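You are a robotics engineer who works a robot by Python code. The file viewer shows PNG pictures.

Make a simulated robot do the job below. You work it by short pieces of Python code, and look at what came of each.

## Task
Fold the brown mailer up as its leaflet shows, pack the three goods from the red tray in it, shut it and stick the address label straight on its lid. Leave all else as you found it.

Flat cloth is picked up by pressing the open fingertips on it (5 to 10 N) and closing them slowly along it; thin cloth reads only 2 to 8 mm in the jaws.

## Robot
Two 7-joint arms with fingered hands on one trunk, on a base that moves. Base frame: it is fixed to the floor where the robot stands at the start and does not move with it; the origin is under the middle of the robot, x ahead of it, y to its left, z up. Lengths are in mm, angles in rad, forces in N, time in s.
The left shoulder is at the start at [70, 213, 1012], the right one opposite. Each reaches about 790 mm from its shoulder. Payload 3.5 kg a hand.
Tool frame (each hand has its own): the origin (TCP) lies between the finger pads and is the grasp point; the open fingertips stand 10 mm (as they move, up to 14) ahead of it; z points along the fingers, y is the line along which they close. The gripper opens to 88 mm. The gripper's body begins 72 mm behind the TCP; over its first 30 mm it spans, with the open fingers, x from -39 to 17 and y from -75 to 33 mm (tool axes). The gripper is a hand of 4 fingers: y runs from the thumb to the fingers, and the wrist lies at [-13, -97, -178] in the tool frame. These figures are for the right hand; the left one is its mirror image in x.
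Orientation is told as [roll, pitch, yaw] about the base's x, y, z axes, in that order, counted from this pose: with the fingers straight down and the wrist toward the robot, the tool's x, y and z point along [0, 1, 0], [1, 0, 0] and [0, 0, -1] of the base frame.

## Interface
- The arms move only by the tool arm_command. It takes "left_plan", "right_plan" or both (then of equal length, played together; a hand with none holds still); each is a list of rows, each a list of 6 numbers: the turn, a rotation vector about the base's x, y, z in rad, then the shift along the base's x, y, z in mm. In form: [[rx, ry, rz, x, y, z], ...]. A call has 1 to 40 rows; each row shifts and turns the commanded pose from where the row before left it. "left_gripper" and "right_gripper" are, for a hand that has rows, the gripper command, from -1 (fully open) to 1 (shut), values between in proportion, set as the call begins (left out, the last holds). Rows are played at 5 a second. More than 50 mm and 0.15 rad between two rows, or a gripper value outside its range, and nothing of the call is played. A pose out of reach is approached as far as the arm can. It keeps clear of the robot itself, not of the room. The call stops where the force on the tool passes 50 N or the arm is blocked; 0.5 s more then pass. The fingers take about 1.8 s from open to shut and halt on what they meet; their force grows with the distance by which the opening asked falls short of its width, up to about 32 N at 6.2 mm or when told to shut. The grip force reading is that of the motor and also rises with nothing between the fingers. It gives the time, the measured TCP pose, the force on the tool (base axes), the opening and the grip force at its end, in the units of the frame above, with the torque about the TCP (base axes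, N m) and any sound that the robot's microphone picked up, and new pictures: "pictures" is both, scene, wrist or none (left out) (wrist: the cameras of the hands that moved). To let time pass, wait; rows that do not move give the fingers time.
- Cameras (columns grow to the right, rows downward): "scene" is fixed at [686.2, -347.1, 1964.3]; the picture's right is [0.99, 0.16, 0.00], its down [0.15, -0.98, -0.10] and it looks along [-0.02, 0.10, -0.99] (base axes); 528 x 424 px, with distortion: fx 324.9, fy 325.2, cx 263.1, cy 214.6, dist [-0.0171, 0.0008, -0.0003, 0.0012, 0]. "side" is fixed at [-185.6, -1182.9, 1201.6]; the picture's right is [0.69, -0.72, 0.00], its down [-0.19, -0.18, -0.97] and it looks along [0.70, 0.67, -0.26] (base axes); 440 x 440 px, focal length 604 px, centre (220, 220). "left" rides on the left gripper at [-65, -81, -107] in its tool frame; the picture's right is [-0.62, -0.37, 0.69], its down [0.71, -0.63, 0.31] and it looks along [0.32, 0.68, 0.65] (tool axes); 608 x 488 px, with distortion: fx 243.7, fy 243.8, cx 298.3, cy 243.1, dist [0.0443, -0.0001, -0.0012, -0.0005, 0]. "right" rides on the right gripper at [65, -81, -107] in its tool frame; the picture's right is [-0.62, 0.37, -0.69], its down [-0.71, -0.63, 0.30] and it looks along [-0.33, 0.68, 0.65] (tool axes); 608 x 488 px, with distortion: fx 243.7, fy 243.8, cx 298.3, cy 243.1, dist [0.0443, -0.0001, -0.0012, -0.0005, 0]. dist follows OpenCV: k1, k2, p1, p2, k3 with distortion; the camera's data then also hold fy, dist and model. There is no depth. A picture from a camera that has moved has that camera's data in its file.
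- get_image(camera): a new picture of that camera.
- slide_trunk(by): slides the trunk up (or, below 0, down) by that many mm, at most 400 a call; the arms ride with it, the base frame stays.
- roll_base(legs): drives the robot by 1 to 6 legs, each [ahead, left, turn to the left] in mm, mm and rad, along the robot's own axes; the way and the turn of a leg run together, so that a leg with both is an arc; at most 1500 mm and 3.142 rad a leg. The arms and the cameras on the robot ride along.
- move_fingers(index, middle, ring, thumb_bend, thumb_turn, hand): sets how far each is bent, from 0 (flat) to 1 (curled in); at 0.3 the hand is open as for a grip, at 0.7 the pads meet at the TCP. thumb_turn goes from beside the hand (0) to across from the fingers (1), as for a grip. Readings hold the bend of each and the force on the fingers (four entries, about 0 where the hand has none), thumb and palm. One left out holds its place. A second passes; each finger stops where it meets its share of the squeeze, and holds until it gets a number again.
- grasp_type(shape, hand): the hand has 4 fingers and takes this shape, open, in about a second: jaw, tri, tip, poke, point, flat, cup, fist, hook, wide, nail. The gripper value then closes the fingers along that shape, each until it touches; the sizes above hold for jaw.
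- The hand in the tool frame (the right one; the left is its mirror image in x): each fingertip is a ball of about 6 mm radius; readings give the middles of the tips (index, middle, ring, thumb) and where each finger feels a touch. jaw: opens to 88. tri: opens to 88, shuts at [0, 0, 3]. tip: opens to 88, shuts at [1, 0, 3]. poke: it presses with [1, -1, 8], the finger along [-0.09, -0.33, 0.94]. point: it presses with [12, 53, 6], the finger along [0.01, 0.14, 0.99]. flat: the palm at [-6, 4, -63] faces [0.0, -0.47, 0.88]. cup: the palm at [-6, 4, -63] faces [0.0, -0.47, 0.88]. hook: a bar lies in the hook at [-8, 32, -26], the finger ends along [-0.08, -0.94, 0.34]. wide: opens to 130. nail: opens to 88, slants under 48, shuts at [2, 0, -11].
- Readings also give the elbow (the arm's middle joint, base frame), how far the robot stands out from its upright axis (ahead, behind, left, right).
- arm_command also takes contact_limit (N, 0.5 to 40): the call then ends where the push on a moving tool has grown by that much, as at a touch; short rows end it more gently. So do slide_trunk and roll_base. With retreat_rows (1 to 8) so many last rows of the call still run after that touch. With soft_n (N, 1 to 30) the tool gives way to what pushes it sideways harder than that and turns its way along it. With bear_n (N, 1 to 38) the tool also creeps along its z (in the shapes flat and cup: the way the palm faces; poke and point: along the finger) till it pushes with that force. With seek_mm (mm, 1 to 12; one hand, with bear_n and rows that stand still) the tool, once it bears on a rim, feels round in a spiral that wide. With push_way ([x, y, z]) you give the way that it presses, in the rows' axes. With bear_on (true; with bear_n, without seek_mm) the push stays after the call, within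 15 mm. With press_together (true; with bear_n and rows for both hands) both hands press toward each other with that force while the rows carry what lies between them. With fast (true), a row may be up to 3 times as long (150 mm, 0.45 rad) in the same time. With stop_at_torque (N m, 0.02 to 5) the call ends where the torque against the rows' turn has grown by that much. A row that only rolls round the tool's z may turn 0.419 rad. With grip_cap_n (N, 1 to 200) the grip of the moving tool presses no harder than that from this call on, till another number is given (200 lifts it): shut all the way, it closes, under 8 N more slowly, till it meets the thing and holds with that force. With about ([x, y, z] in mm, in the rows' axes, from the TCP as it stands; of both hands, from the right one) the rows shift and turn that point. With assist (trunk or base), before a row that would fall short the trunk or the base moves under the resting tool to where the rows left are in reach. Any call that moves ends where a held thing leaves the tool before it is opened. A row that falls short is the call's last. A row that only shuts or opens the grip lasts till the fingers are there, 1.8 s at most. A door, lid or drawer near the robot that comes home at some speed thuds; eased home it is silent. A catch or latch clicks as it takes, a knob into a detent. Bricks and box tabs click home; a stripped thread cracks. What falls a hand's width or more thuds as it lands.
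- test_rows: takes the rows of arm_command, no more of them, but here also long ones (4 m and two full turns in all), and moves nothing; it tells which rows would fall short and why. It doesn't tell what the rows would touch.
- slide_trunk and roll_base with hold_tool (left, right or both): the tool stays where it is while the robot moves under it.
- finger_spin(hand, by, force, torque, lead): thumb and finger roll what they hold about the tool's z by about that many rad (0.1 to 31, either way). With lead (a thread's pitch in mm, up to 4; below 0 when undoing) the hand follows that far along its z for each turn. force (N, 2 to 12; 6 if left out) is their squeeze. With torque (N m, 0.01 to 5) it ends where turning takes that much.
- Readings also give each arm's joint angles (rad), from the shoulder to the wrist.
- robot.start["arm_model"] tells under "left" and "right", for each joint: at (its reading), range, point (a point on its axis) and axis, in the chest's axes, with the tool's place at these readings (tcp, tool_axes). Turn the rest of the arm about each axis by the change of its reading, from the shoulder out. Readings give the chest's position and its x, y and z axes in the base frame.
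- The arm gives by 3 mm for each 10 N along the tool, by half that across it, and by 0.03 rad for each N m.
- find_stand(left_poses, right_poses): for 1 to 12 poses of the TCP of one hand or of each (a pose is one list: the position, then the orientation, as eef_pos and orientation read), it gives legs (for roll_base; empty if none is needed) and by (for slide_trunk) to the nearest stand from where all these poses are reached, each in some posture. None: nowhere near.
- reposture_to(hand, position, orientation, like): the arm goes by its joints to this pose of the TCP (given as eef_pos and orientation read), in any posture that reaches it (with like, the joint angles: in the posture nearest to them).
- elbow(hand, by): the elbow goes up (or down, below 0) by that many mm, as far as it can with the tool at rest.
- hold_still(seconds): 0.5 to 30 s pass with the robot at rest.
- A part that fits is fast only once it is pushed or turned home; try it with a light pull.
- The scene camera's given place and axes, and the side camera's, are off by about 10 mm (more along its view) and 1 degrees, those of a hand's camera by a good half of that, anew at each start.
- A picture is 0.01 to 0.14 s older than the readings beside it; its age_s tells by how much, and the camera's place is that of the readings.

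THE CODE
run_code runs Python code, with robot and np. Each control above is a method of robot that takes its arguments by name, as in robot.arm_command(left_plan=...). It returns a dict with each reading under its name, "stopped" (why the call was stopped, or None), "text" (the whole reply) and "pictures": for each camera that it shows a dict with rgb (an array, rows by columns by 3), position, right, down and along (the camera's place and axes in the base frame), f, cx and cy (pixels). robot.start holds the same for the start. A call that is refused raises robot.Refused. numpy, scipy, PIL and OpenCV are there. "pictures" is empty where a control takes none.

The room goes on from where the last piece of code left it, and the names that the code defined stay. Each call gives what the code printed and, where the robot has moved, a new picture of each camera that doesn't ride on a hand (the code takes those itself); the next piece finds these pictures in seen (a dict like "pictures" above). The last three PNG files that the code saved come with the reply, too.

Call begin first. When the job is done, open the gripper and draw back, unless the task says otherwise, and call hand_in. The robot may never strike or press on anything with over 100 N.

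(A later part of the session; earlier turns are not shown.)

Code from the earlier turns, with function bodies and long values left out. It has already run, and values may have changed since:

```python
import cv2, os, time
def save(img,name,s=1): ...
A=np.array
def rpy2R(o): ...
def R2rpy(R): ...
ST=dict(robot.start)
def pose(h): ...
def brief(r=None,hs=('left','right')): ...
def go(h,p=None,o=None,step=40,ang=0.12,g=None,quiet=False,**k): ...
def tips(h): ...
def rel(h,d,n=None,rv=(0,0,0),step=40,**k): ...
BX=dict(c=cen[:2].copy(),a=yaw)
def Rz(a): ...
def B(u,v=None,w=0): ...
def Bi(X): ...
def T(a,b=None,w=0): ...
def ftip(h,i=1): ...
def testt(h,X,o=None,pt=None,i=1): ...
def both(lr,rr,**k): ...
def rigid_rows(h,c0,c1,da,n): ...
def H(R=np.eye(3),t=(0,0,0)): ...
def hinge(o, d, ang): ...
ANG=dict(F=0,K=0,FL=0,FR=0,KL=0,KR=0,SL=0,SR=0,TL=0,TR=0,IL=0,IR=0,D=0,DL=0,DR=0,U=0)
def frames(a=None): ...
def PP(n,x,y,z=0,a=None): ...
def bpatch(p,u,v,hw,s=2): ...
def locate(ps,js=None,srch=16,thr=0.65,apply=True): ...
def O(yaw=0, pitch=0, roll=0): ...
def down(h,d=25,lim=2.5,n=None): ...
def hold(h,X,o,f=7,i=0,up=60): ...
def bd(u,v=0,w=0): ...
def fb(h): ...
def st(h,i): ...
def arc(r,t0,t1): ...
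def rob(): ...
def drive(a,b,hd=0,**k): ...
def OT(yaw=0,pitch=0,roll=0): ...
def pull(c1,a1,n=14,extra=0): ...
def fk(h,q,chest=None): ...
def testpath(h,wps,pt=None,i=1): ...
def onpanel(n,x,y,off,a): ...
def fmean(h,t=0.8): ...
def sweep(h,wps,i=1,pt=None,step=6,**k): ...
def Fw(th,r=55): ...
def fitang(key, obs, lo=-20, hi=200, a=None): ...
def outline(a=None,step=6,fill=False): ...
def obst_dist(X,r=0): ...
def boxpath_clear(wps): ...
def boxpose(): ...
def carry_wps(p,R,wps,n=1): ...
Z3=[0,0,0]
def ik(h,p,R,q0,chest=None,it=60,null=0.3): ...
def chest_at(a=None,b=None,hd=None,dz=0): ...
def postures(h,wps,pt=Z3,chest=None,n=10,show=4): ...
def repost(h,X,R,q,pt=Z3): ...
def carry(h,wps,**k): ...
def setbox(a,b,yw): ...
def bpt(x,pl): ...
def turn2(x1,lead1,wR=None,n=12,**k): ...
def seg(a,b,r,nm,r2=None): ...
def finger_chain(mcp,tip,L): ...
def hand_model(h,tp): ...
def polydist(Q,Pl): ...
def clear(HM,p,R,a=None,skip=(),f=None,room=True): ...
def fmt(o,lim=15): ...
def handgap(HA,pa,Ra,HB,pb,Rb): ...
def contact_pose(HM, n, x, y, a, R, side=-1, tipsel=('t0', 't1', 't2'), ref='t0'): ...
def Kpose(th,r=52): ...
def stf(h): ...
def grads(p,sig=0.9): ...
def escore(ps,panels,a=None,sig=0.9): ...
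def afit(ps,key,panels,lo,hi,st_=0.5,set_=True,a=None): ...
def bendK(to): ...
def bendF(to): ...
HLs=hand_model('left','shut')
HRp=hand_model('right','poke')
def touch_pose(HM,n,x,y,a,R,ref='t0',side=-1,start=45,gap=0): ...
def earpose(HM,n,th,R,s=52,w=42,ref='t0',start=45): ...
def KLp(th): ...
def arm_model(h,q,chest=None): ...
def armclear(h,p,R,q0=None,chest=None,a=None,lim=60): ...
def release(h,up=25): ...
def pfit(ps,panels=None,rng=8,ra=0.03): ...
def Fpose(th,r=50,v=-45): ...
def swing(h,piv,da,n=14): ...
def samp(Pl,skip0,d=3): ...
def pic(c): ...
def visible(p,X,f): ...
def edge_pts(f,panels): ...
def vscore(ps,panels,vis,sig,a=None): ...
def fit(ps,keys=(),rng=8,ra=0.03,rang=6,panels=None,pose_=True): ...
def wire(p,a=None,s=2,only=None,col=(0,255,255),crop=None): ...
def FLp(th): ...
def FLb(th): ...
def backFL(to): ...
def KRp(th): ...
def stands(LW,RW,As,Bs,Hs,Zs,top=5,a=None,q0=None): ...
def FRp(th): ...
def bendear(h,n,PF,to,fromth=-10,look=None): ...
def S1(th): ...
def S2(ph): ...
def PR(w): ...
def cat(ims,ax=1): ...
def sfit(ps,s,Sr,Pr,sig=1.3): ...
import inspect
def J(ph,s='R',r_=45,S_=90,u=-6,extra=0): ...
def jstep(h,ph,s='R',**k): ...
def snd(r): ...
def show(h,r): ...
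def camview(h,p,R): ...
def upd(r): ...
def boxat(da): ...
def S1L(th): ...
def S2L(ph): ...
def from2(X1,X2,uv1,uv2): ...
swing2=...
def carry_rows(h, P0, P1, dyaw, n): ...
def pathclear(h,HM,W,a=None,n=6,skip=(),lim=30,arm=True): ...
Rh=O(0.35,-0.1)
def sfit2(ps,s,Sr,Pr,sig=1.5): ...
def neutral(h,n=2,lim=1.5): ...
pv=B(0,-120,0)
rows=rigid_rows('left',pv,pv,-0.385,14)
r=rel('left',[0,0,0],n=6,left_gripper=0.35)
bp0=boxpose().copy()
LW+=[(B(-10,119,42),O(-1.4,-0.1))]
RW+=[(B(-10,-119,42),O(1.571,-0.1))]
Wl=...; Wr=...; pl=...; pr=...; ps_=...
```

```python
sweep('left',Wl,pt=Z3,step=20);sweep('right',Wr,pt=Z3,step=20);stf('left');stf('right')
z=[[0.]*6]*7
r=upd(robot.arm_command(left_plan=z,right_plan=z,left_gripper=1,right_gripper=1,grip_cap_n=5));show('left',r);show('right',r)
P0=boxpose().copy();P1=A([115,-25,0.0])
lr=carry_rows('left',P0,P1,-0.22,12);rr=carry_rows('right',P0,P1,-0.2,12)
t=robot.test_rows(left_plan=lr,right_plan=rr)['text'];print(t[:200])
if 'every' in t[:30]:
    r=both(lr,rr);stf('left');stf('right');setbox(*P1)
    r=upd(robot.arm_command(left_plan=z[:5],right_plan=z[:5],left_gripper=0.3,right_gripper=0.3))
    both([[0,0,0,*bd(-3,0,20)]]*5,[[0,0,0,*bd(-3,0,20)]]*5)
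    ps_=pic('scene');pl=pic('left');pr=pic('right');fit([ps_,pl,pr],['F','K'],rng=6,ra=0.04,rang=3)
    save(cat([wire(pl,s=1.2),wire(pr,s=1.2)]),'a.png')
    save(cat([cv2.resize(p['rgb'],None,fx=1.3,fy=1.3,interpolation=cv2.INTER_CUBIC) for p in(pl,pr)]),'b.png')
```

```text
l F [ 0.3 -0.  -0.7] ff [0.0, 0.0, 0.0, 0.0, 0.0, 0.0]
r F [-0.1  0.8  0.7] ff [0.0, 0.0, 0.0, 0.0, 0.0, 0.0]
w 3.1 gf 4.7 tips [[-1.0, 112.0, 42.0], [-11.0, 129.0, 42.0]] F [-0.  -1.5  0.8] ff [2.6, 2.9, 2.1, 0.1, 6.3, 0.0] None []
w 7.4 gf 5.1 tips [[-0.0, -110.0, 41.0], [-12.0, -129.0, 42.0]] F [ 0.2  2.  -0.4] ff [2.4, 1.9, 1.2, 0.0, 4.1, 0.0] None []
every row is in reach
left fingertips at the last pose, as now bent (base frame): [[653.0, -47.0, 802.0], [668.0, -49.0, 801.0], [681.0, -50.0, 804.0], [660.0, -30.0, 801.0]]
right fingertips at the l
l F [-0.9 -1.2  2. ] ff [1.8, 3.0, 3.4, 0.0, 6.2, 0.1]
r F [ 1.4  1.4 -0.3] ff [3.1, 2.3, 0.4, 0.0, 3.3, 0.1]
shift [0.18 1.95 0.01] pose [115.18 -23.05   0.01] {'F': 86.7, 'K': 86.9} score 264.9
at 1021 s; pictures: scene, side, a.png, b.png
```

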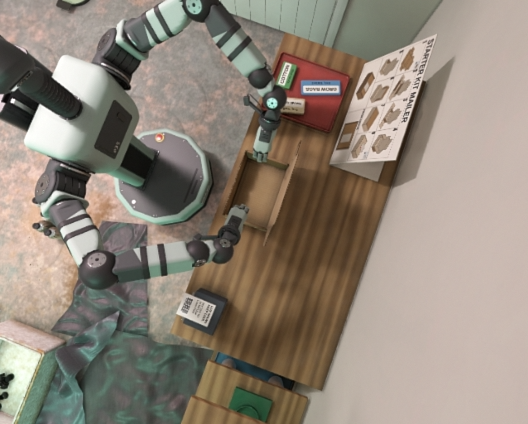

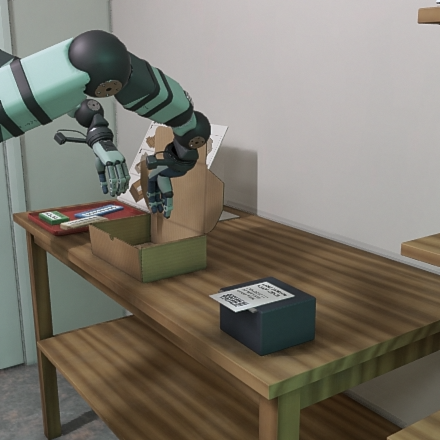

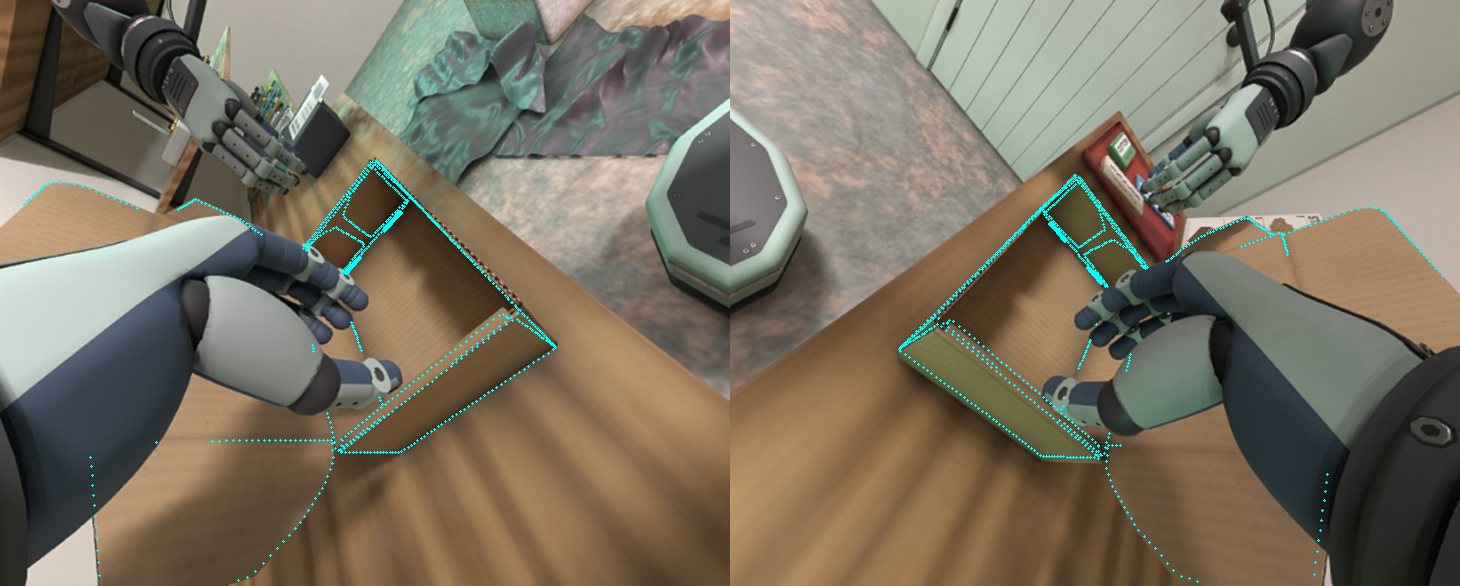

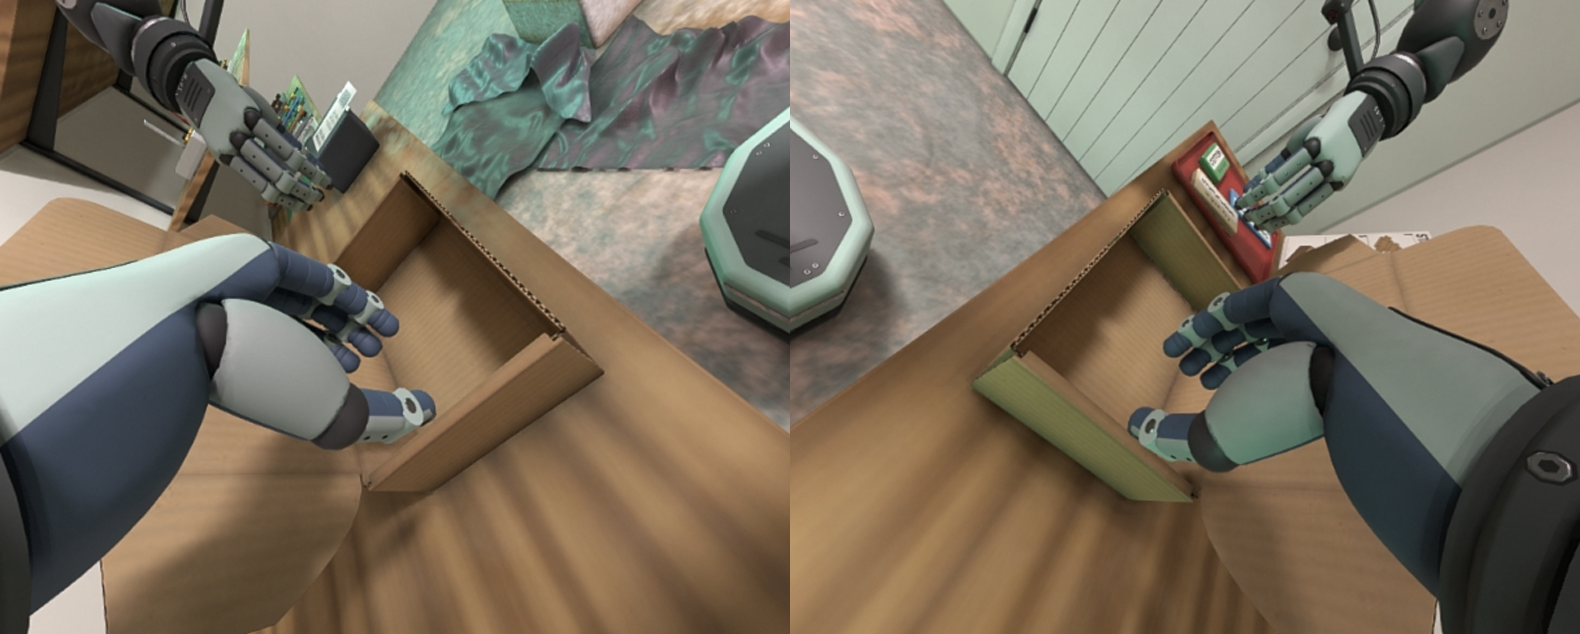

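```python
def UP(U,r_=53,v=12):
    a=dict(U=U);R=O(0,np.interp(U,[0,20,40,60,80,110],[-0.15,-0.52,-0.85,-1.1,-1.3,-1.52]))
    return PP('U',r_,v,0,a)-R@A([0,0,3.]),R,a
Rh=O(1.25,-0.15);Xh=B(-5,-55,10)
print('hold',fmt(clear(HRp,Xh,Rh,skip=('t0',)),30),armclear('right',Xh,Rh))
LW=[UP(U) for U in(0,20,40,60,80,95,110)]
q=A(ST['left_joint angles'])
for w in LW:
    q,e,m,_=ik('left',w[0],w[1],q,it=40)
    print(w[2],Bi(w[0]).round(),fmt(clear(HLs,*w),25),handgap(HLs,w[0],w[1],HRp,Xh,Rh),round(e),round(m,2),q.round(1))
out=stands(LW,[(Xh,Rh)],[-560,-500,-448],[-35],[0],[-60,0,60,120],top=6)
```

```text
hold IR:7(th) TR:7(th) base:9(f0) table:11(f0) FR:12(th) SR:14(th) F:22(cam) KR:29(th) err 0 margin 0.84 
{'U': 0} [ 93.  12. 281.] U:-2(t2) (179, np.str_('cam'), np.str_('wrist')) 0 0.36 [ 2.3 -0.   0.8  1.2  0.9 -0.2 -0.3]
{'U': 20} [ 74.  12. 278.] U:-2(t2) (141, np.str_('cam'), np.str_('wrist')) 0 0.5 [ 2.3  0.1  1.   1.6  1.   0.5 -0.1]
{'U': 40} [ 57.  12. 270.] U:-2(t2) (107, np.str_('cam'), np.str_('wrist')) 0 0.29 [2.2 0.  0.9 1.8 1.2 0.9 0.3]
{'U': 60} [ 44.  12. 255.] U:-1(t2) (84, np.str_('cam'), np.str_('wrist')) 0 0.4 [ 1.8  0.3  1.2  1.9  0.7  1.6 -0.5]
{'U': 80} [ 36.  12. 238.] U:-1(t0) (62, np.str_('cam'), np.str_('wrist')) 0 0.19 [ 1.9  0.1  0.8  1.9  0.4  1.8 -0.4]
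{'U': 95} [ 35.  12. 224.] U:-1(t1) (52, np.str_('cam'), np.str_('cam')) 0 0.08 [ 1.9  0.   0.7  1.8  0.4  1.9 -0.4]
{'U': 110} [ 37.  12. 210.] U:-1(t0) (37, np.str_('cam'), np.str_('palm')) 8 0.0 [ 1.8 -0.   0.6  1.7  0.3  2.  -0.3]
0.17 (-500, -35, 0, 120, {'left': np.float64(0.17), 'right': np.float64(0.52)}, 36) {'left': array([ 2. , -0.1,  0.7,  0.9,  0.7, -0.1, -0.3]), 'right': array([ 1.3,  0.1,  0.6,  0.6, -0.3, -0.6, -1.4])}
0.15 (-500, -35, 0, 0, {'left': np.float64(0.15), 'right': np.float64(0.64)}, 36) {'left': array([ 2.2, -0.2,  0.6,  0.8,  0.7, -0.5, -0.3]), 'right': array([ 1.7,  0.2,  0.6,  1.1, -0.2, -0.5, -1.3])}
0.14 (-500, -35, 0, 60, {'left': np.float64(0.14), 'right': np.float64(0.59)}, 36) {'left': array([ 2.1, -0.2,  0.7,  0.9,  0.7, -0.3, -0.3]), 'right': array([ 1.5,  0.2,  0.6,  0.9, -0.3, -0.5, -1.3])}
0.11 (-500, -35, 0, -60, {'left': np.float64(0.11), 'right': np.float64(0.67)}, 36) {'left': array([ 2.2, -0.3,  0.4,  0.6,  0.6, -0.7, -0.2]), 'right': array([ 1.9,  0.3,  0.6,  1.2, -0.2, -0.6, -1.3])}
-0.06 (-560, -35, 0, 120, {'left': np.float64(-0.06)}, 99) {'left': array([ 1.6, -0.3, -0.3,  0.1,  0. , -0.8,  0.4])}
-0.09 (-560, -35, 0, 60, {'left': np.float64(-0.09)}, 99) {'left': array([ 1.7, -0.3, -0.2,  0.1,  0. , -0.9,  0.4])}
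at 1021 s; pictures: none, as the robot has not moved
```

```python
from scipy.spatial.transform import Rotation as Rot
def Rt(ax,a): return Rot.from_rotvec(A(ax,float)*a).as_matrix()
def UP(U,be=-0.45,r_=50,v=20):
    a=dict(U=U);R=O(0,np.interp(U,[0,20,40,60,80,110],[-0.15,-0.52,-0.85,-1.1,-1.3,-1.5]))@Rt([0,1,0],be)
    return PP('U',r_,v,0,a)-R@A([0,0,3.]),R,a
Rh=O(1.25,-0.15);Xh=B(-5,-42,10)
print('hold',fmt(clear(HRp,Xh,Rh,skip=('t0',)),30),armclear('right',Xh,Rh))
for be in(-0.3,-0.55):
  q=A(ST['left_joint angles'])
  for U in(0,20,40,60,80,95,110):
    w=UP(U,be);q,e,m,_=ik('left',w[0],w[1],q,it=40)
    print(be,w[2],Bi(w[0]).round(),fmt(clear(HLs,*w),25),handgap(HLs,w[0],w[1],HRp,Xh,Rh)[0],round(e),round(m,2),q.round(1),Bi(w[0]+w[1]@A([23,6,0.])).round())
```

```text
hold base:9(f0) table:11(f0) IR:19(th) TR:19(th) F:20(cam) SR:22(cam) FR:23(cam) err 0 margin 0.81 
-0.3 {'U': 0} [ 93.  21. 278.] U:-1(t0) 179 0 0.63 [ 2.3  0.2  0.9  1.3  0.7 -0.1 -0.2] [100.  43. 272.]
-0.3 {'U': 20} [ 75.  21. 275.] U:-1(t0) 169 0 0.75 [ 2.2  0.4  1.   1.8  0.6  0.5 -0.3] [ 83.  43. 273.]
-0.3 {'U': 40} [ 58.  21. 267.] U:-1(t0) 139 0 0.55 [ 2.1  0.5  1.   2.   0.2  1.  -0.7] [ 68.  43. 267.]
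-0.3 {'U': 60} [ 46.  21. 254.] U:-1(t0) 113 0 0.41 [ 2.3  0.   0.3  2.  -0.7  1.4 -0.7] [ 55.  43. 256.]
-0.3 {'U': 80} [ 39.  21. 237.] U:-1(t2) 94 0 0.24 [ 2.2 -0.2  0.3  1.9  0.   1.7 -0. ] [ 47.  43. 241.]
-0.3 {'U': 95} [ 38.  21. 224.] U:-2(t2) 81 0 0.16 [ 2.  -0.1  0.4  1.9  0.4  1.8  0.2] [ 46.  43. 229.]
-0.3 {'U': 110} [ 40.  21. 211.] U:-3(t2) 65 0 0.05 [ 1.9 -0.1  0.4  1.7  0.5  2.   0.3] [ 47.  43. 216.]
-0.55 {'U': 0} [ 93.  22. 278.] U:-2(t0) 179 0 0.78 [ 2.2  0.4  1.   1.4  0.5 -0.1 -0.2] [101.  41. 267.]
-0.55 {'U': 20} [ 75.  22. 275.] U:-2(t0) 169 0 0.73 [ 2.1  0.6  1.1  1.8  0.3  0.5 -0.4] [ 86.  41. 268.]
-0.55 {'U': 40} [ 59.  22. 267.] U:-2(t0) 158 0 0.58 [ 1.9  0.7  1.   1.9 -0.3  0.8 -1. ] [ 72.  41. 263.]
-0.55 {'U': 60} [ 46.  22. 254.] U:-1(t0) 140 0 0.56 [ 1.6  0.7  1.1  1.9 -0.9  0.7 -1.7] [ 60.  41. 254.]
-0.55 {'U': 80} [ 39.  22. 237.] U:-1(t2) 121 0 0.46 [ 1.2  0.7  1.4  1.8 -1.   0.4 -2.1] [ 53.  41. 240.]
-0.55 {'U': 95} [ 38.  22. 224.] U:-3(t2) 104 0 0.46 [ 1.   0.6  1.5  1.7 -1.   0.2 -2.2] [ 51.  41. 228.]
-0.55 {'U': 110} [ 40.  22. 211.] U:-5(t2) F:15(wrist) SL:16(wrist) FL:17(wrist) TL:18(wrist) IL:19(wrist) 86 0 0.44 [ 0.9  0.6  1.6  1.6 -1.   0.  -2.2] [ 53.  41. 216.]
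at 1021 s; pictures: none, as the robot has not moved
```

```python
def UP(U,be=-0.5,r_=52,v=15):
    a=dict(U=U);R=O(0,np.interp(U,[0,20,40,60,80,110],[-0.1,-0.5,-0.83,-1.08,-1.27,-1.42]))@Rt([0,1,0],be)
    return PP('U',r_,v,0,a)-R@A([0,0,3.]),R,a
p0,R0,_=UP(0)
Wl=[(B(-20,130,260),O(-0.8,-0.1)),(B(10,60,345),R0),(p0-R0[:,2]*60,R0),(p0,R0)]
HLo=hand_model('left',ST['left_fingertips'])
pathclear('left',HLo,Wl)
full=Wl+[PR(UP(U)) for U in(20,40,60,80,95,108)]
testpath('left',full,pt=Z3);o=postures('left',full[2:])
for U in (80,95,108): w=UP(U);print(fmt(clear(HLs,*w),40),armclear('left',w[0],w[1],q0=o[0][2][-1],a=w[2]))
Wr=[(B(-20,-70,150),Rh),(B(-5,-42,110),Rh),(B(-5,-42,12),Rh)]
pathclear('right',HRp,Wr,skip=('t0',));testpath('right',Wr,pt=Z3)
```

```text
0 [-20. 130. 260.]  | err 0 m 0.46
1 [ 10.  60. 345.]  | err 0 m 0.49
2 [ 88.  45. 332.] U:27(t2) | err 0 m 0.53
3 [ 93.  16. 280.] U:11(t1) | err 0 m 0.69
left every row is in reach
bad 0 margin 0.56 q0 [ 2.32  0.38  0.97  1.33  0.62 -0.28 -0.19] q1 [ 1.25  0.65  1.31  1.41 -0.91 -0.34 -1.67] elbow [-153.  265.  497.] [-136.  335.  231.]
bad 0 margin 0.42 q0 [ 2.55  0.1   0.3   1.38 -0.08 -0.38  0.31] q1 [ 1.27  0.65  1.27  1.41 -0.93 -0.33 -1.65] elbow [-184.  199.  546.] [-134.  334.  235.]
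U:-2(t0) D:28(t2) err 0 margin 0.71 
U:-1(t1) D:26(t2) err 0 margin 0.65 
U:-4(t2) D:24(t2) err 0 margin 0.61 
0 [-20. -70. 150.]  | err 0 m 0.58
1 [ -5. -42. 110.]  | err 0 m 0.86
2 [ -5. -42.  12.] base:11(f0) table:13(f0) TR:20(th) IR:20(th) F:22(cam) SR:24(cam) FR:24(cam) | err 0 m 0.8
right ([1, 2, 3], "right hand would fall short: row 3 (row 3: the arm would meet the robot's body; short by 3.0 mm and 0.0 rad; the last pose is in reach with the trunk moved by -50.0 mm; with assist the robot looks for a place from which the rows are in reach)")
at 1021 s; pictures: scene, side
```

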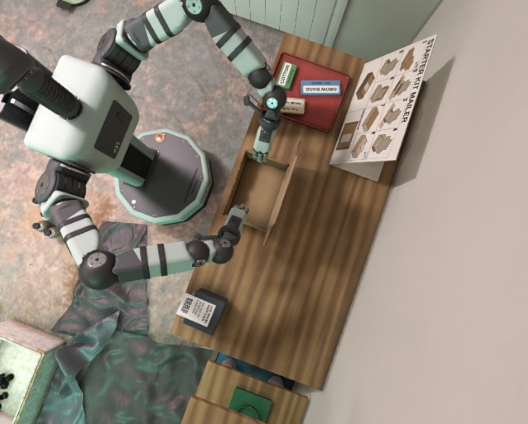

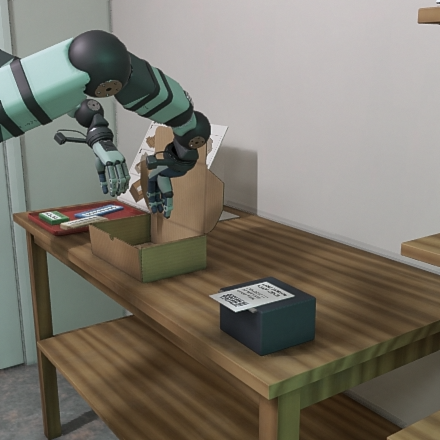

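```python
sweep('left',Wl[:3],pt=Z3,step=25)
upd(robot.grasp_type(shape='poke',hand='right'))
if testpath('right',Wr,pt=Z3):
    sweep('right',Wr[:2],pt=Z3,step=25)
    hold('right',B(-5,-42,0),Rh,f=9,up=60)
ps_=pic('scene');pl=pic('left');pr=pic('right');fit([ps_,pl,pr],['K','D'],rng=5,ra=0.03,rang=3)
save(cat([wire(pl,s=1.2),wire(pr,s=1.2)]),'a.png')
```

```text
right every row is in reach
no touch right
right holds [ -4.736 -41.266  43.864] [-0.5, 0.6, 0.1] None
shift [1.062 0.888 0.013] pose [116.234 -22.152   0.023] {'K': 88.9, 'D': 1.2} score 114.4
at 1038 s; pictures: scene, side, a.png
```

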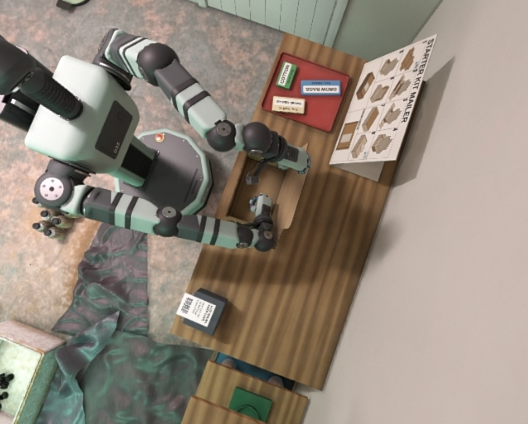

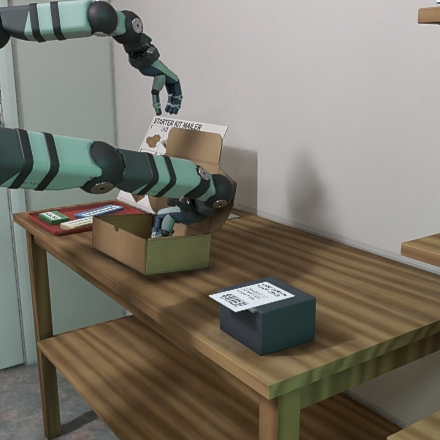

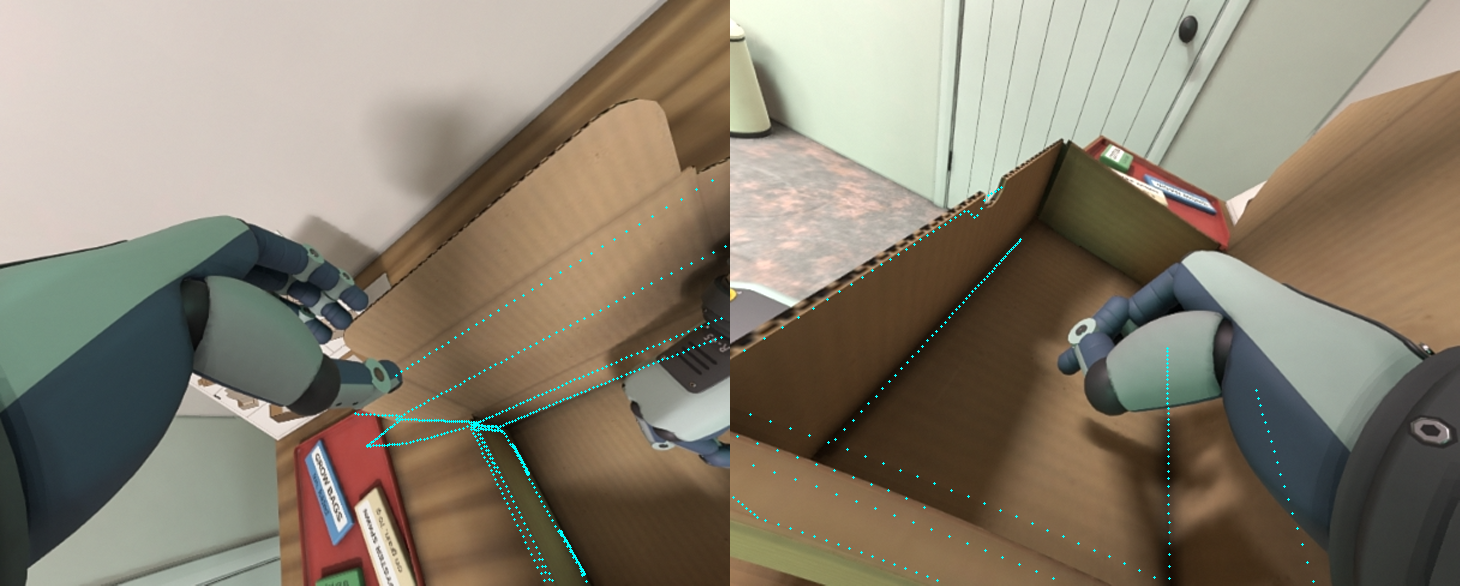

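```python
fmean('right');print(ST['right_fingertips'],ST['right_bend'],ST['right_shape'],ST['right_finger forces'],Bi(pose('right')[0]),R2rpy(Rz(-BX['a'])@pose('right')[1]),ST['right_joint angles'],fb('right'));print(Bi(tips('right')).round())
print(ST['text'][:1500])
```

```text
[[4.0, -8.9, -0.6], [-8.3, -3.3, -39.8], [-20.3, -6.2, -46.4], [12.8, 6.9, -33.5]] [0.74, 0.93, 0.95, 1.0, 0.88] poke [0.0, 0.1, 0.1, 0.1, 0.1, 0.0] [ -1.275 -34.641  37.4  ] [ 0.483 -0.16   1.464] [1.398, -0.037, 0.855, 0.209, 0.051, -1.534, -1.375] [-3.1  1.7 -5.6]
[[ -8. -42.  37.]
 [  4. -46.  76.]
 [ 14. -54.  82.]
 [-13. -29.  72.]]
t: 1038.7
left_eef_pos: [743.8, -128.3, 1090.9]
left_orientation: [0.006, -0.001, 0.003]
left_force: [0.2, 0.4, 0.5]
left_mean force: [-0.31, 0.0, 0.23]
left_ft_torque: [0.0, -0.02, 0.03]
left_gripper_width: 29.2
left_gripper_force: 0.0
left_shape: jaw
left_bend: [0.56, 0.56, 0.56, 0.57, 1.0]
left_finger forces: [0.0, 0.0, 0.0, 0.0, 0.0, 0.0]
left_fingertips: [[-4.4, 22.3, 3.2], [9.1, 20.7, 3.0], [22.3, 22.1, -0.7], [0.6, -21.9, 3.0]]
left_joint angles: [2.377, -0.209, 0.525, 0.855, 0.871, -0.731, -0.182]
left_elbow: [403.9, 19.5, 1265.8]
right_eef_pos: [640.4, -189.7, 796.9]
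right_orientation: [0.483, -0.16, 1.283]
right_force: [-2.8, 2.2, -5.6]
right_mean force: [0.16, -0.18, -0.15]
right_still pressing with: 9
right_ft_torque: [0.48, -0.59, -0.36]
right_gripper_width: 0.0
right_gripper_force: 0.2
right_shape: poke
right_bend: [0.74, 0.93, 0.95, 1.0, 0.88]
right_finger forces: [0.0, 0.1, 0.1, 0.1, 0.1, 0.0]
right_fingertips: [[4.0, -8.9, -0.6], [-8.3, -3.3, -39.8], [-20.3, -6.2, -46.4], [12.8, 6.9, -33.5]]
right_joint angles: [1.398, -0.037, 0.855, 0.209, 0.051, -1.534, -1.375]
right_elbow: [410.0, -305.5, 1009.2]
trunk travel left (down, up): [-641.0, 199.0]
robot x, y, heading: [92.0, -54.1, -0.205]
stands out: [700.0, 265.0, 275.0, 277.0]
chest position: [99.6, -58.4, 1077.1]
chest axes: [[0.979, -0.204, -0.0042], [0.204, 0.979, 0.0003], [0.004, -0.0012, 1.0]]
stops so far: 1
stopped (right hand): the arm was blocked (arm near the robot's body); the commanded pose is now
at 1039 s; pictures: scene, side
```

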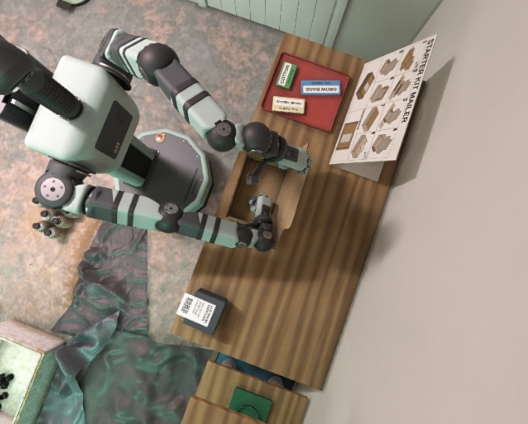

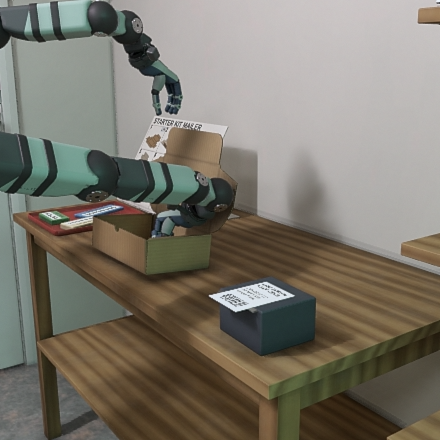

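```python
print(ST['text'][1400:])
p,R=pose('right')
W=[(p+bd(-15,-5,45),Rot.from_rotvec(Rot.from_matrix(Rh@R.T).as_rotvec()*0.6).as_matrix()@R),(B(-30,-60,130),Rh)]
testpath('right',W,pt=Z3)
r=sweep('right',W,pt=Z3,step=10);brief(r,['right']);print(r['right_joint angles'],[k for k in r if 'reach' in k or 'stop' in k])
ps_=pic('scene');pl=pic('left');pr=pic('right')
ANG.update(K=86.9,D=0)
fit([ps_,pl,pr],['D','DR'],rng=6,ra=0.04,rang=8)
save(cat([wire(pl,s=1.2),wire(pr,s=1.2)]),'a.png')
```

```text
: 1
stopped (right hand): the arm was blocked (arm near the robot's body); the commanded pose is now the measured one
right every row is in reach
right pos [607.6, -210.7, 892.9] ori [0.47, -0.147, 1.277] F [0.1, -0.4, 0.5] w 0.0 gf 0.1 ff [0.0, 0.0, 0.0, 0.1, 0.0, 0.0]
[1.813, 0.312, 0.915, 1.009, 0.243, -1.248, -1.412] ['stopped', 'stops so far']
shift [ 9.705 -8.34   0.095] pose [126.131 -30.263   0.118] {'D': -1.1, 'DR': 3.6} score 158.7
at 1041 s; pictures: scene, side, a.png
```

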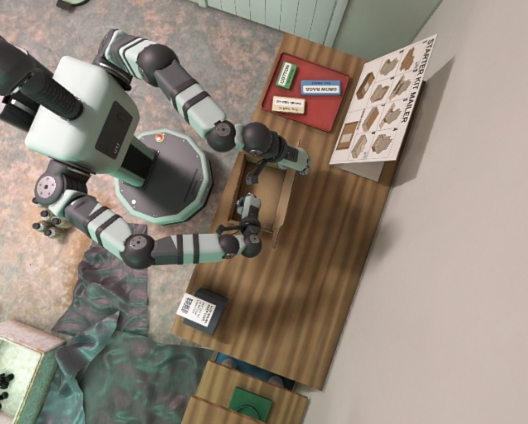

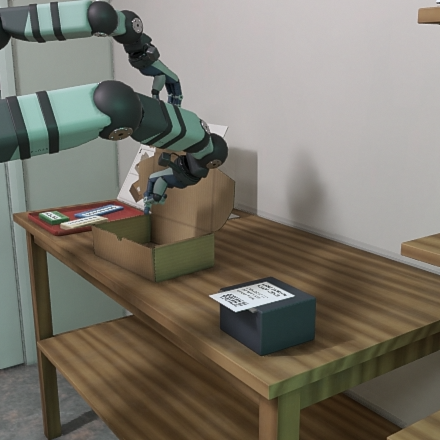

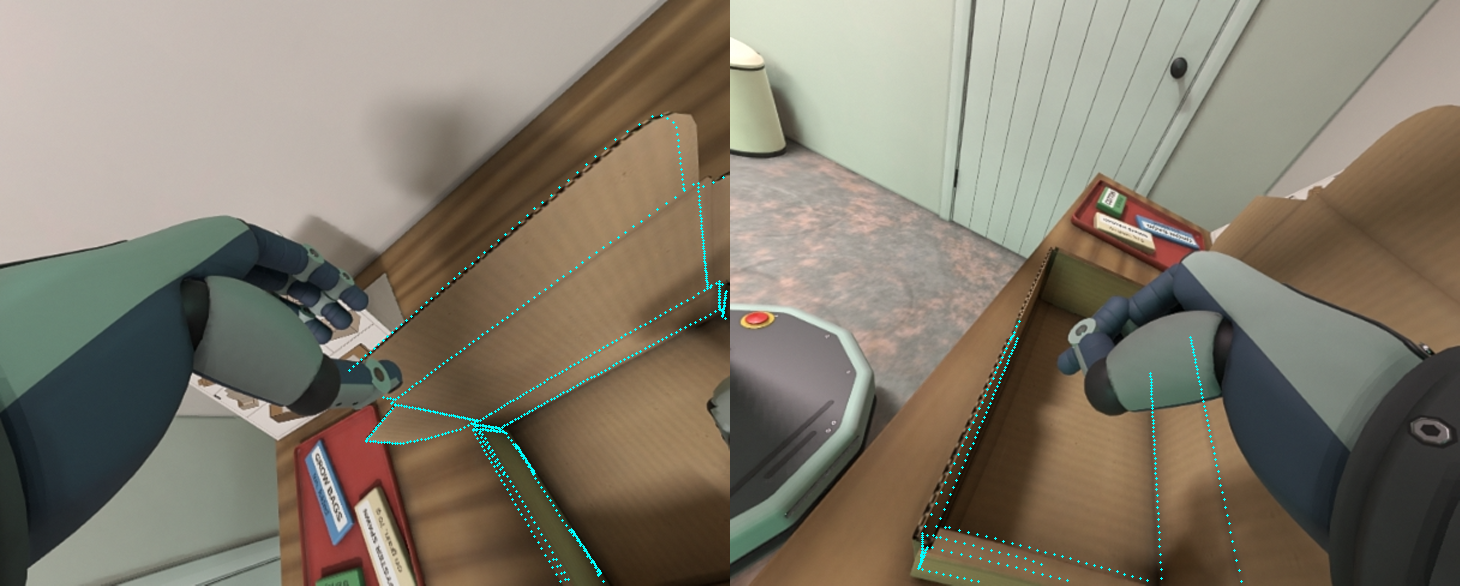

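```python
import types
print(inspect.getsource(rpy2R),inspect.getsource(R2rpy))
def gnames(c):
    s=set(c.co_names)
    for k in c.co_consts:
        if isinstance(k,types.CodeType): s|=gnames(k)
    return s
used={}
for n,f in list(globals().items()):
    if isinstance(f,types.FunctionType) and f.__globals__ is globals():
        for g_ in gnames(f.__code__):
            if g_ in globals() and not isinstance(globals()[g_],(types.FunctionType,types.ModuleType,type)): used.setdefault(g_,[]).append(n)
print({k:v[:3] for k,v in used.items()})
R0=A([[0,1,0],[1,0,0],[0,0,-1.]])
print(R2rpy(pose('right')[1]),ST['right_orientation'])
```

```text
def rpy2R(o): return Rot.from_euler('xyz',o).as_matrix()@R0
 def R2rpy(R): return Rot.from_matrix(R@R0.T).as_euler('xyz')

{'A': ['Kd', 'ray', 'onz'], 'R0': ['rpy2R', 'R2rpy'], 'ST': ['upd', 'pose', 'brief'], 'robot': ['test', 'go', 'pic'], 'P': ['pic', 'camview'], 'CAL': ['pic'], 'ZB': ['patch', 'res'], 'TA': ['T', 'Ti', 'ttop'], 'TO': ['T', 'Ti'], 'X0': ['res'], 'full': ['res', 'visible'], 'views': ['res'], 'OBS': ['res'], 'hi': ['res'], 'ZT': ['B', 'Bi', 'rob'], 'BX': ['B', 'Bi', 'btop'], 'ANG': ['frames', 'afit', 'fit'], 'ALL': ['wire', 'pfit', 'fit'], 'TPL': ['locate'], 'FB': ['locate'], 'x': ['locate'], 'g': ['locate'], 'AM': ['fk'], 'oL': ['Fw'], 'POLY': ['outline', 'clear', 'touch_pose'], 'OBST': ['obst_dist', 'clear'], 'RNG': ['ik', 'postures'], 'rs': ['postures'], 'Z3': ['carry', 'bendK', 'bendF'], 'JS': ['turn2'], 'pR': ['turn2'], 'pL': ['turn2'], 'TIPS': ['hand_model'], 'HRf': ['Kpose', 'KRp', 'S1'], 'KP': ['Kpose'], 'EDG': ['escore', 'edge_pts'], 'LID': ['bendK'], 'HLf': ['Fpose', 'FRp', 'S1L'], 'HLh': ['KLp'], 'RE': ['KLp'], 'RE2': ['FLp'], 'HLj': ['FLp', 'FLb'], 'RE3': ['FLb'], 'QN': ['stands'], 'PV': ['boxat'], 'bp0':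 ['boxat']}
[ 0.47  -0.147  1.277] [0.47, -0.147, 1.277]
at 1041 s; pictures: none, as the robot has not moved
```

```python
Rh=O(1.25,-0.15)
go('right',B(-40,-80,150),Rh,step=15)
ps_=pic('scene');pl=pic('left');pr=pic('right')
ANG.update(K=86.9,D=0,DR=0)
fit([ps_,pl,pr],['F','K','D','DR','U'],rng=6,ra=0.05,rang=4)
save(cat([wire(pl,s=1.2),wire(pr,s=1.2)]),'a.png');save(wire(ps_,s=4,crop=(170,110,350,280)),'b.png')
```

```text
right pos [607.3, -241.8, 908.0] ori [-0.005, -0.157, 1.159] F [-0.2, -0.3, -0.1] w 0.0 gf 0.0 ff [0.0, 0.0, 0.0, 0.0, 0.0, 0.1]
shift [-0.555 -1.425  0.   ] pose [125.747 -31.744   0.118] {'F': 85.7, 'K': 86.2, 'D': -0.1, 'DR': 3.6, 'U': 2.8} score 208.9
at 1043 s; pictures: scene, side, a.png, b.png
```

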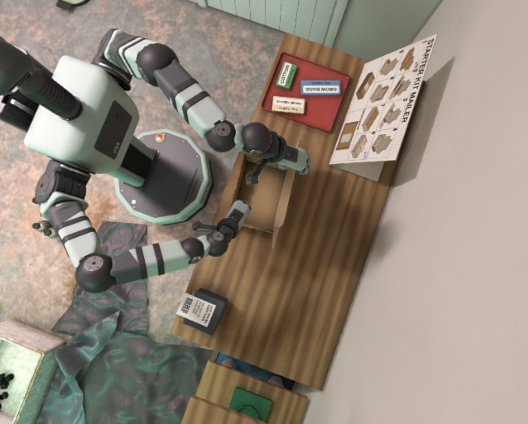

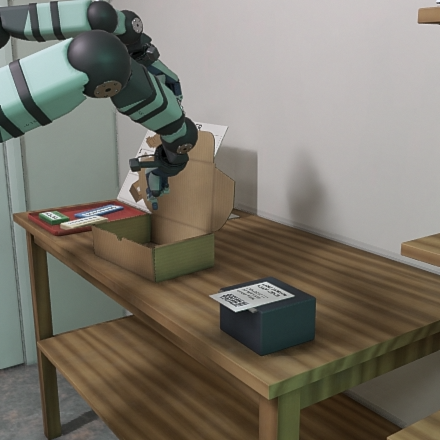

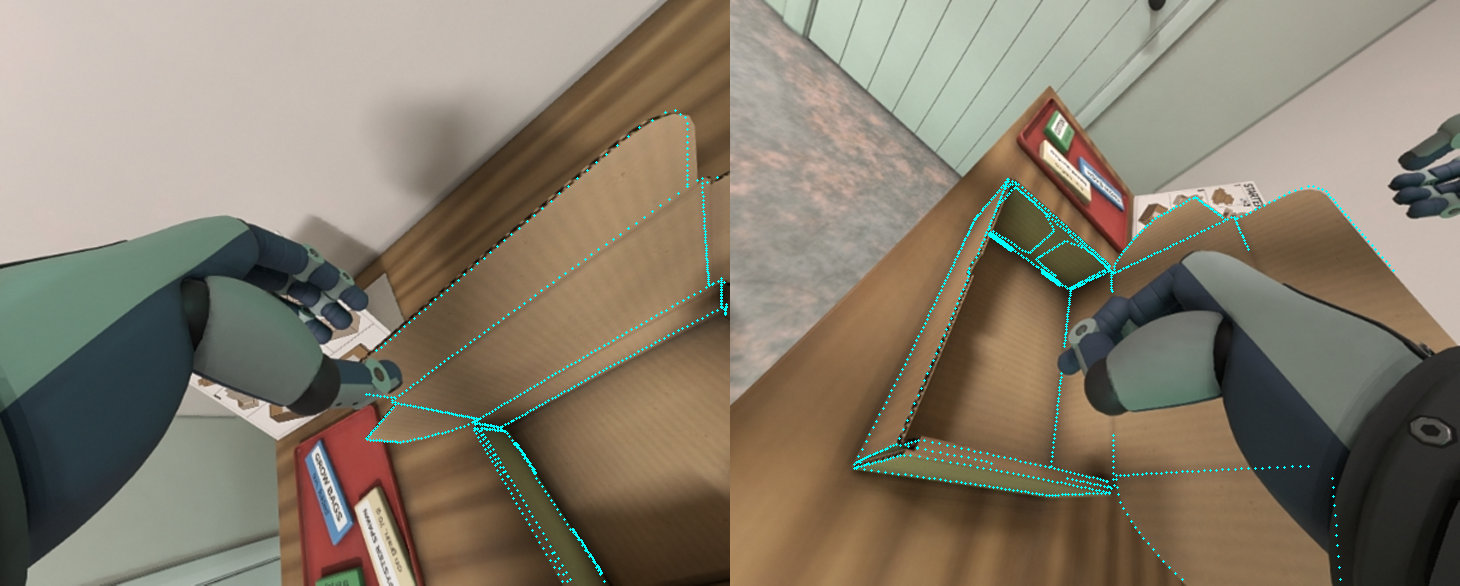

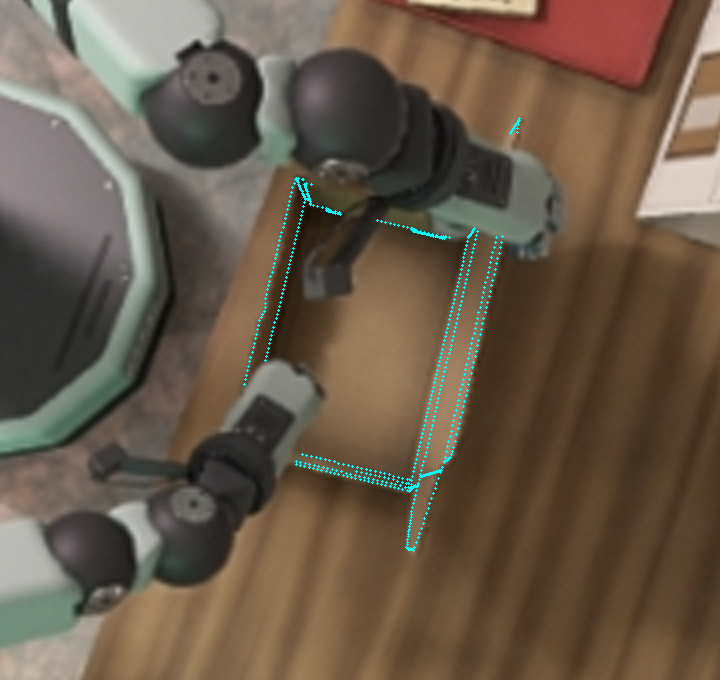

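```python
ANG.update(D=0,DR=0,U=0)
upd(robot.grasp_type(shape='jaw',hand='right'));upd(robot.grasp_type(shape='poke',hand='right'));print(ST['right_fingertips'])
Rh=O(1.15,-0.15)
pU,RU,_=UP(0)
Wl=[(pU-RU[:,2]*60,RU),(pU,RU)]
pathclear('left',HLo,Wl)
testpath('left',Wl+[PR(UP(U)) for U in(20,40,60,80,95,108)],pt=Z3)
Wr=[(B(-5,-42,110),Rh),(B(-5,-42,12),Rh)]
pathclear('right',HRp,Wr,skip=('t0',))
if testpath('right',Wr,pt=Z3):
    sweep('left',Wl[:1],pt=Z3,step=20)
    sweep('right',Wr[:1],pt=Z3,step=25)
    hold('right',B(-5,-42,0),Rh,f=9,up=60)
ps_=pic('scene');pl=pic('left');pr=pic('right');fit([ps_,pl,pr],['K','D'],rng=4,ra=0.02,rang=2)
save(cat([wire(pl,s=1.2),wire(pr,s=1.2)]),'a.png')
```

```text
[[0.7, 6.2, 3.9], [-6.6, -3.7, -35.7], [-21.1, -7.1, -40.5], [9.5, 2.3, -32.8]]
0 [ 91.  45. 332.] U:28(t2) | err 0 m 0.27
1 [ 97.  16. 280.] U:11(t1) | err 0 m 0.63
left every row is in reach
0 [ -5. -42. 110.]  | err 0 m 0.82
1 [ -5. -42.  12.] base:11(f0) table:13(f0) TR:22(th) IR:22(th) F:25(cam) FR:26(th) SR:29(th) | err 0 m 0.76
right every row is in reach
right holds [ -3.606 -41.721   9.541] [0.2, -0.1, 9.8] None
shift [-0.55  -0.88  -0.002] pose [125.305 -32.682   0.116] {'K': 86.3, 'D': 0.3} score 212.0
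at 1055 s; pictures: scene, side, a.png
```

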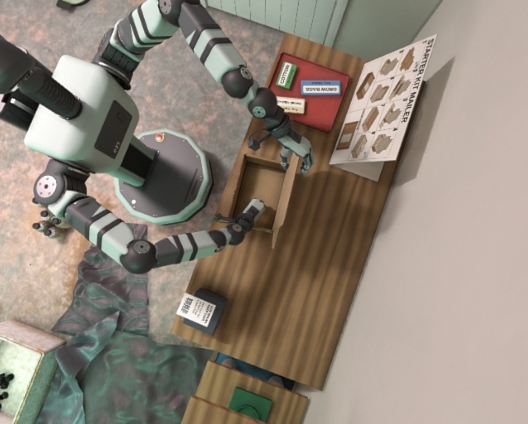

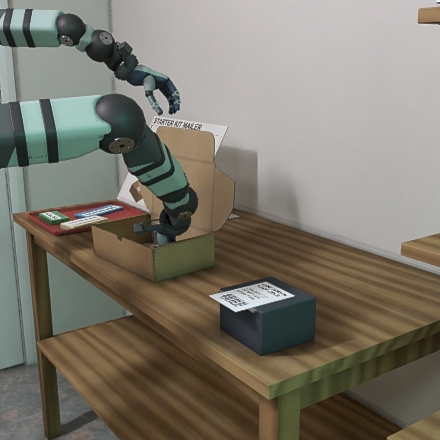

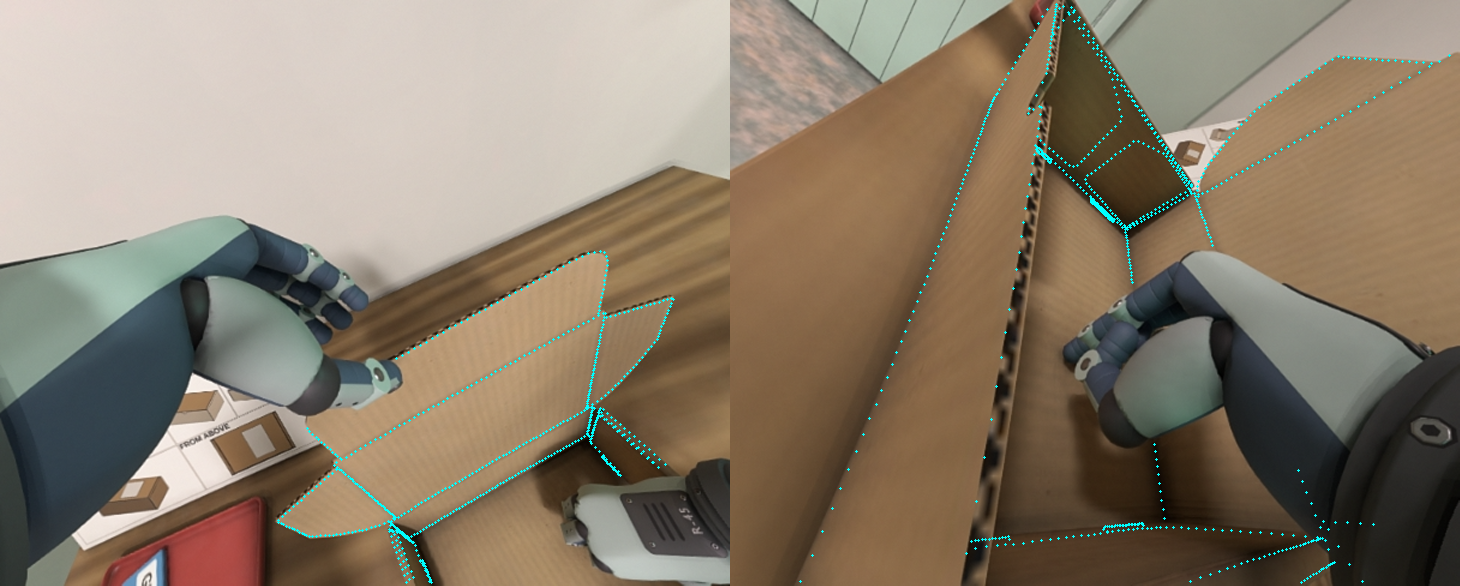

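```python
sweep('left',[PR(UP(0))],pt=Z3,step=10);stf('left')
r=rel('left',[0,0,0],n=6,left_gripper=1,grip_cap_n=24);show('left',r)
for U in (10,20,30,40):
    sweep('left',[PR(UP(U-5)),PR(UP(U))],pt=Z3,step=3);print(U,end=' ');stf('left')
    if np.abs(fb('left')).max()>12: break
ANG['U']=U
ps_=pic('scene');pl=pic('left');pr=pic('right');pd=pic('side');fit([pl,pr],['D','U'],rng=3,ra=0.02,rang=10)
save(cat([wire(pl,s=1.2),wire(pd,s=3,crop=(70,80,270,290))]),'a.png')
```

```text
l F [1.6 0.  1.1] ff [0.0, 0.0, 0.0, 0.0, 0.0, 0.1]
w 0.2 gf 23.8 tips [[101.0, 21.0, 273.0], [90.0, 13.0, 276.0]] F [ 0.6  0.1 -0.1] ff [13.1, 5.6, 5.3, 0.1, 24.2, 0.0] None []
10 l F [ 0.  -0.5 -0.3] ff [14.3, 5.6, 3.9, 0.0, 23.8, 0.0]
20 l F [ 0.  -0.2  1. ] ff [15.4, 6.3, 3.9, 0.0, 25.5, 0.0]
30 l F [-2.  -0.7  5.4] ff [17.3, 6.5, 3.9, 0.0, 27.2, 0.1]
40 l F [-1.7  1.2 10. ] ff [19.1, 10.3, 3.7, 0.0, 28.2, 0.1]
shift [0.975 0.517 0.01 ] pose [126.213 -32.055   0.126] {'D': 6.4, 'U': 19.6} score 71.2
at 1065 s; pictures: scene, side, a.png
```

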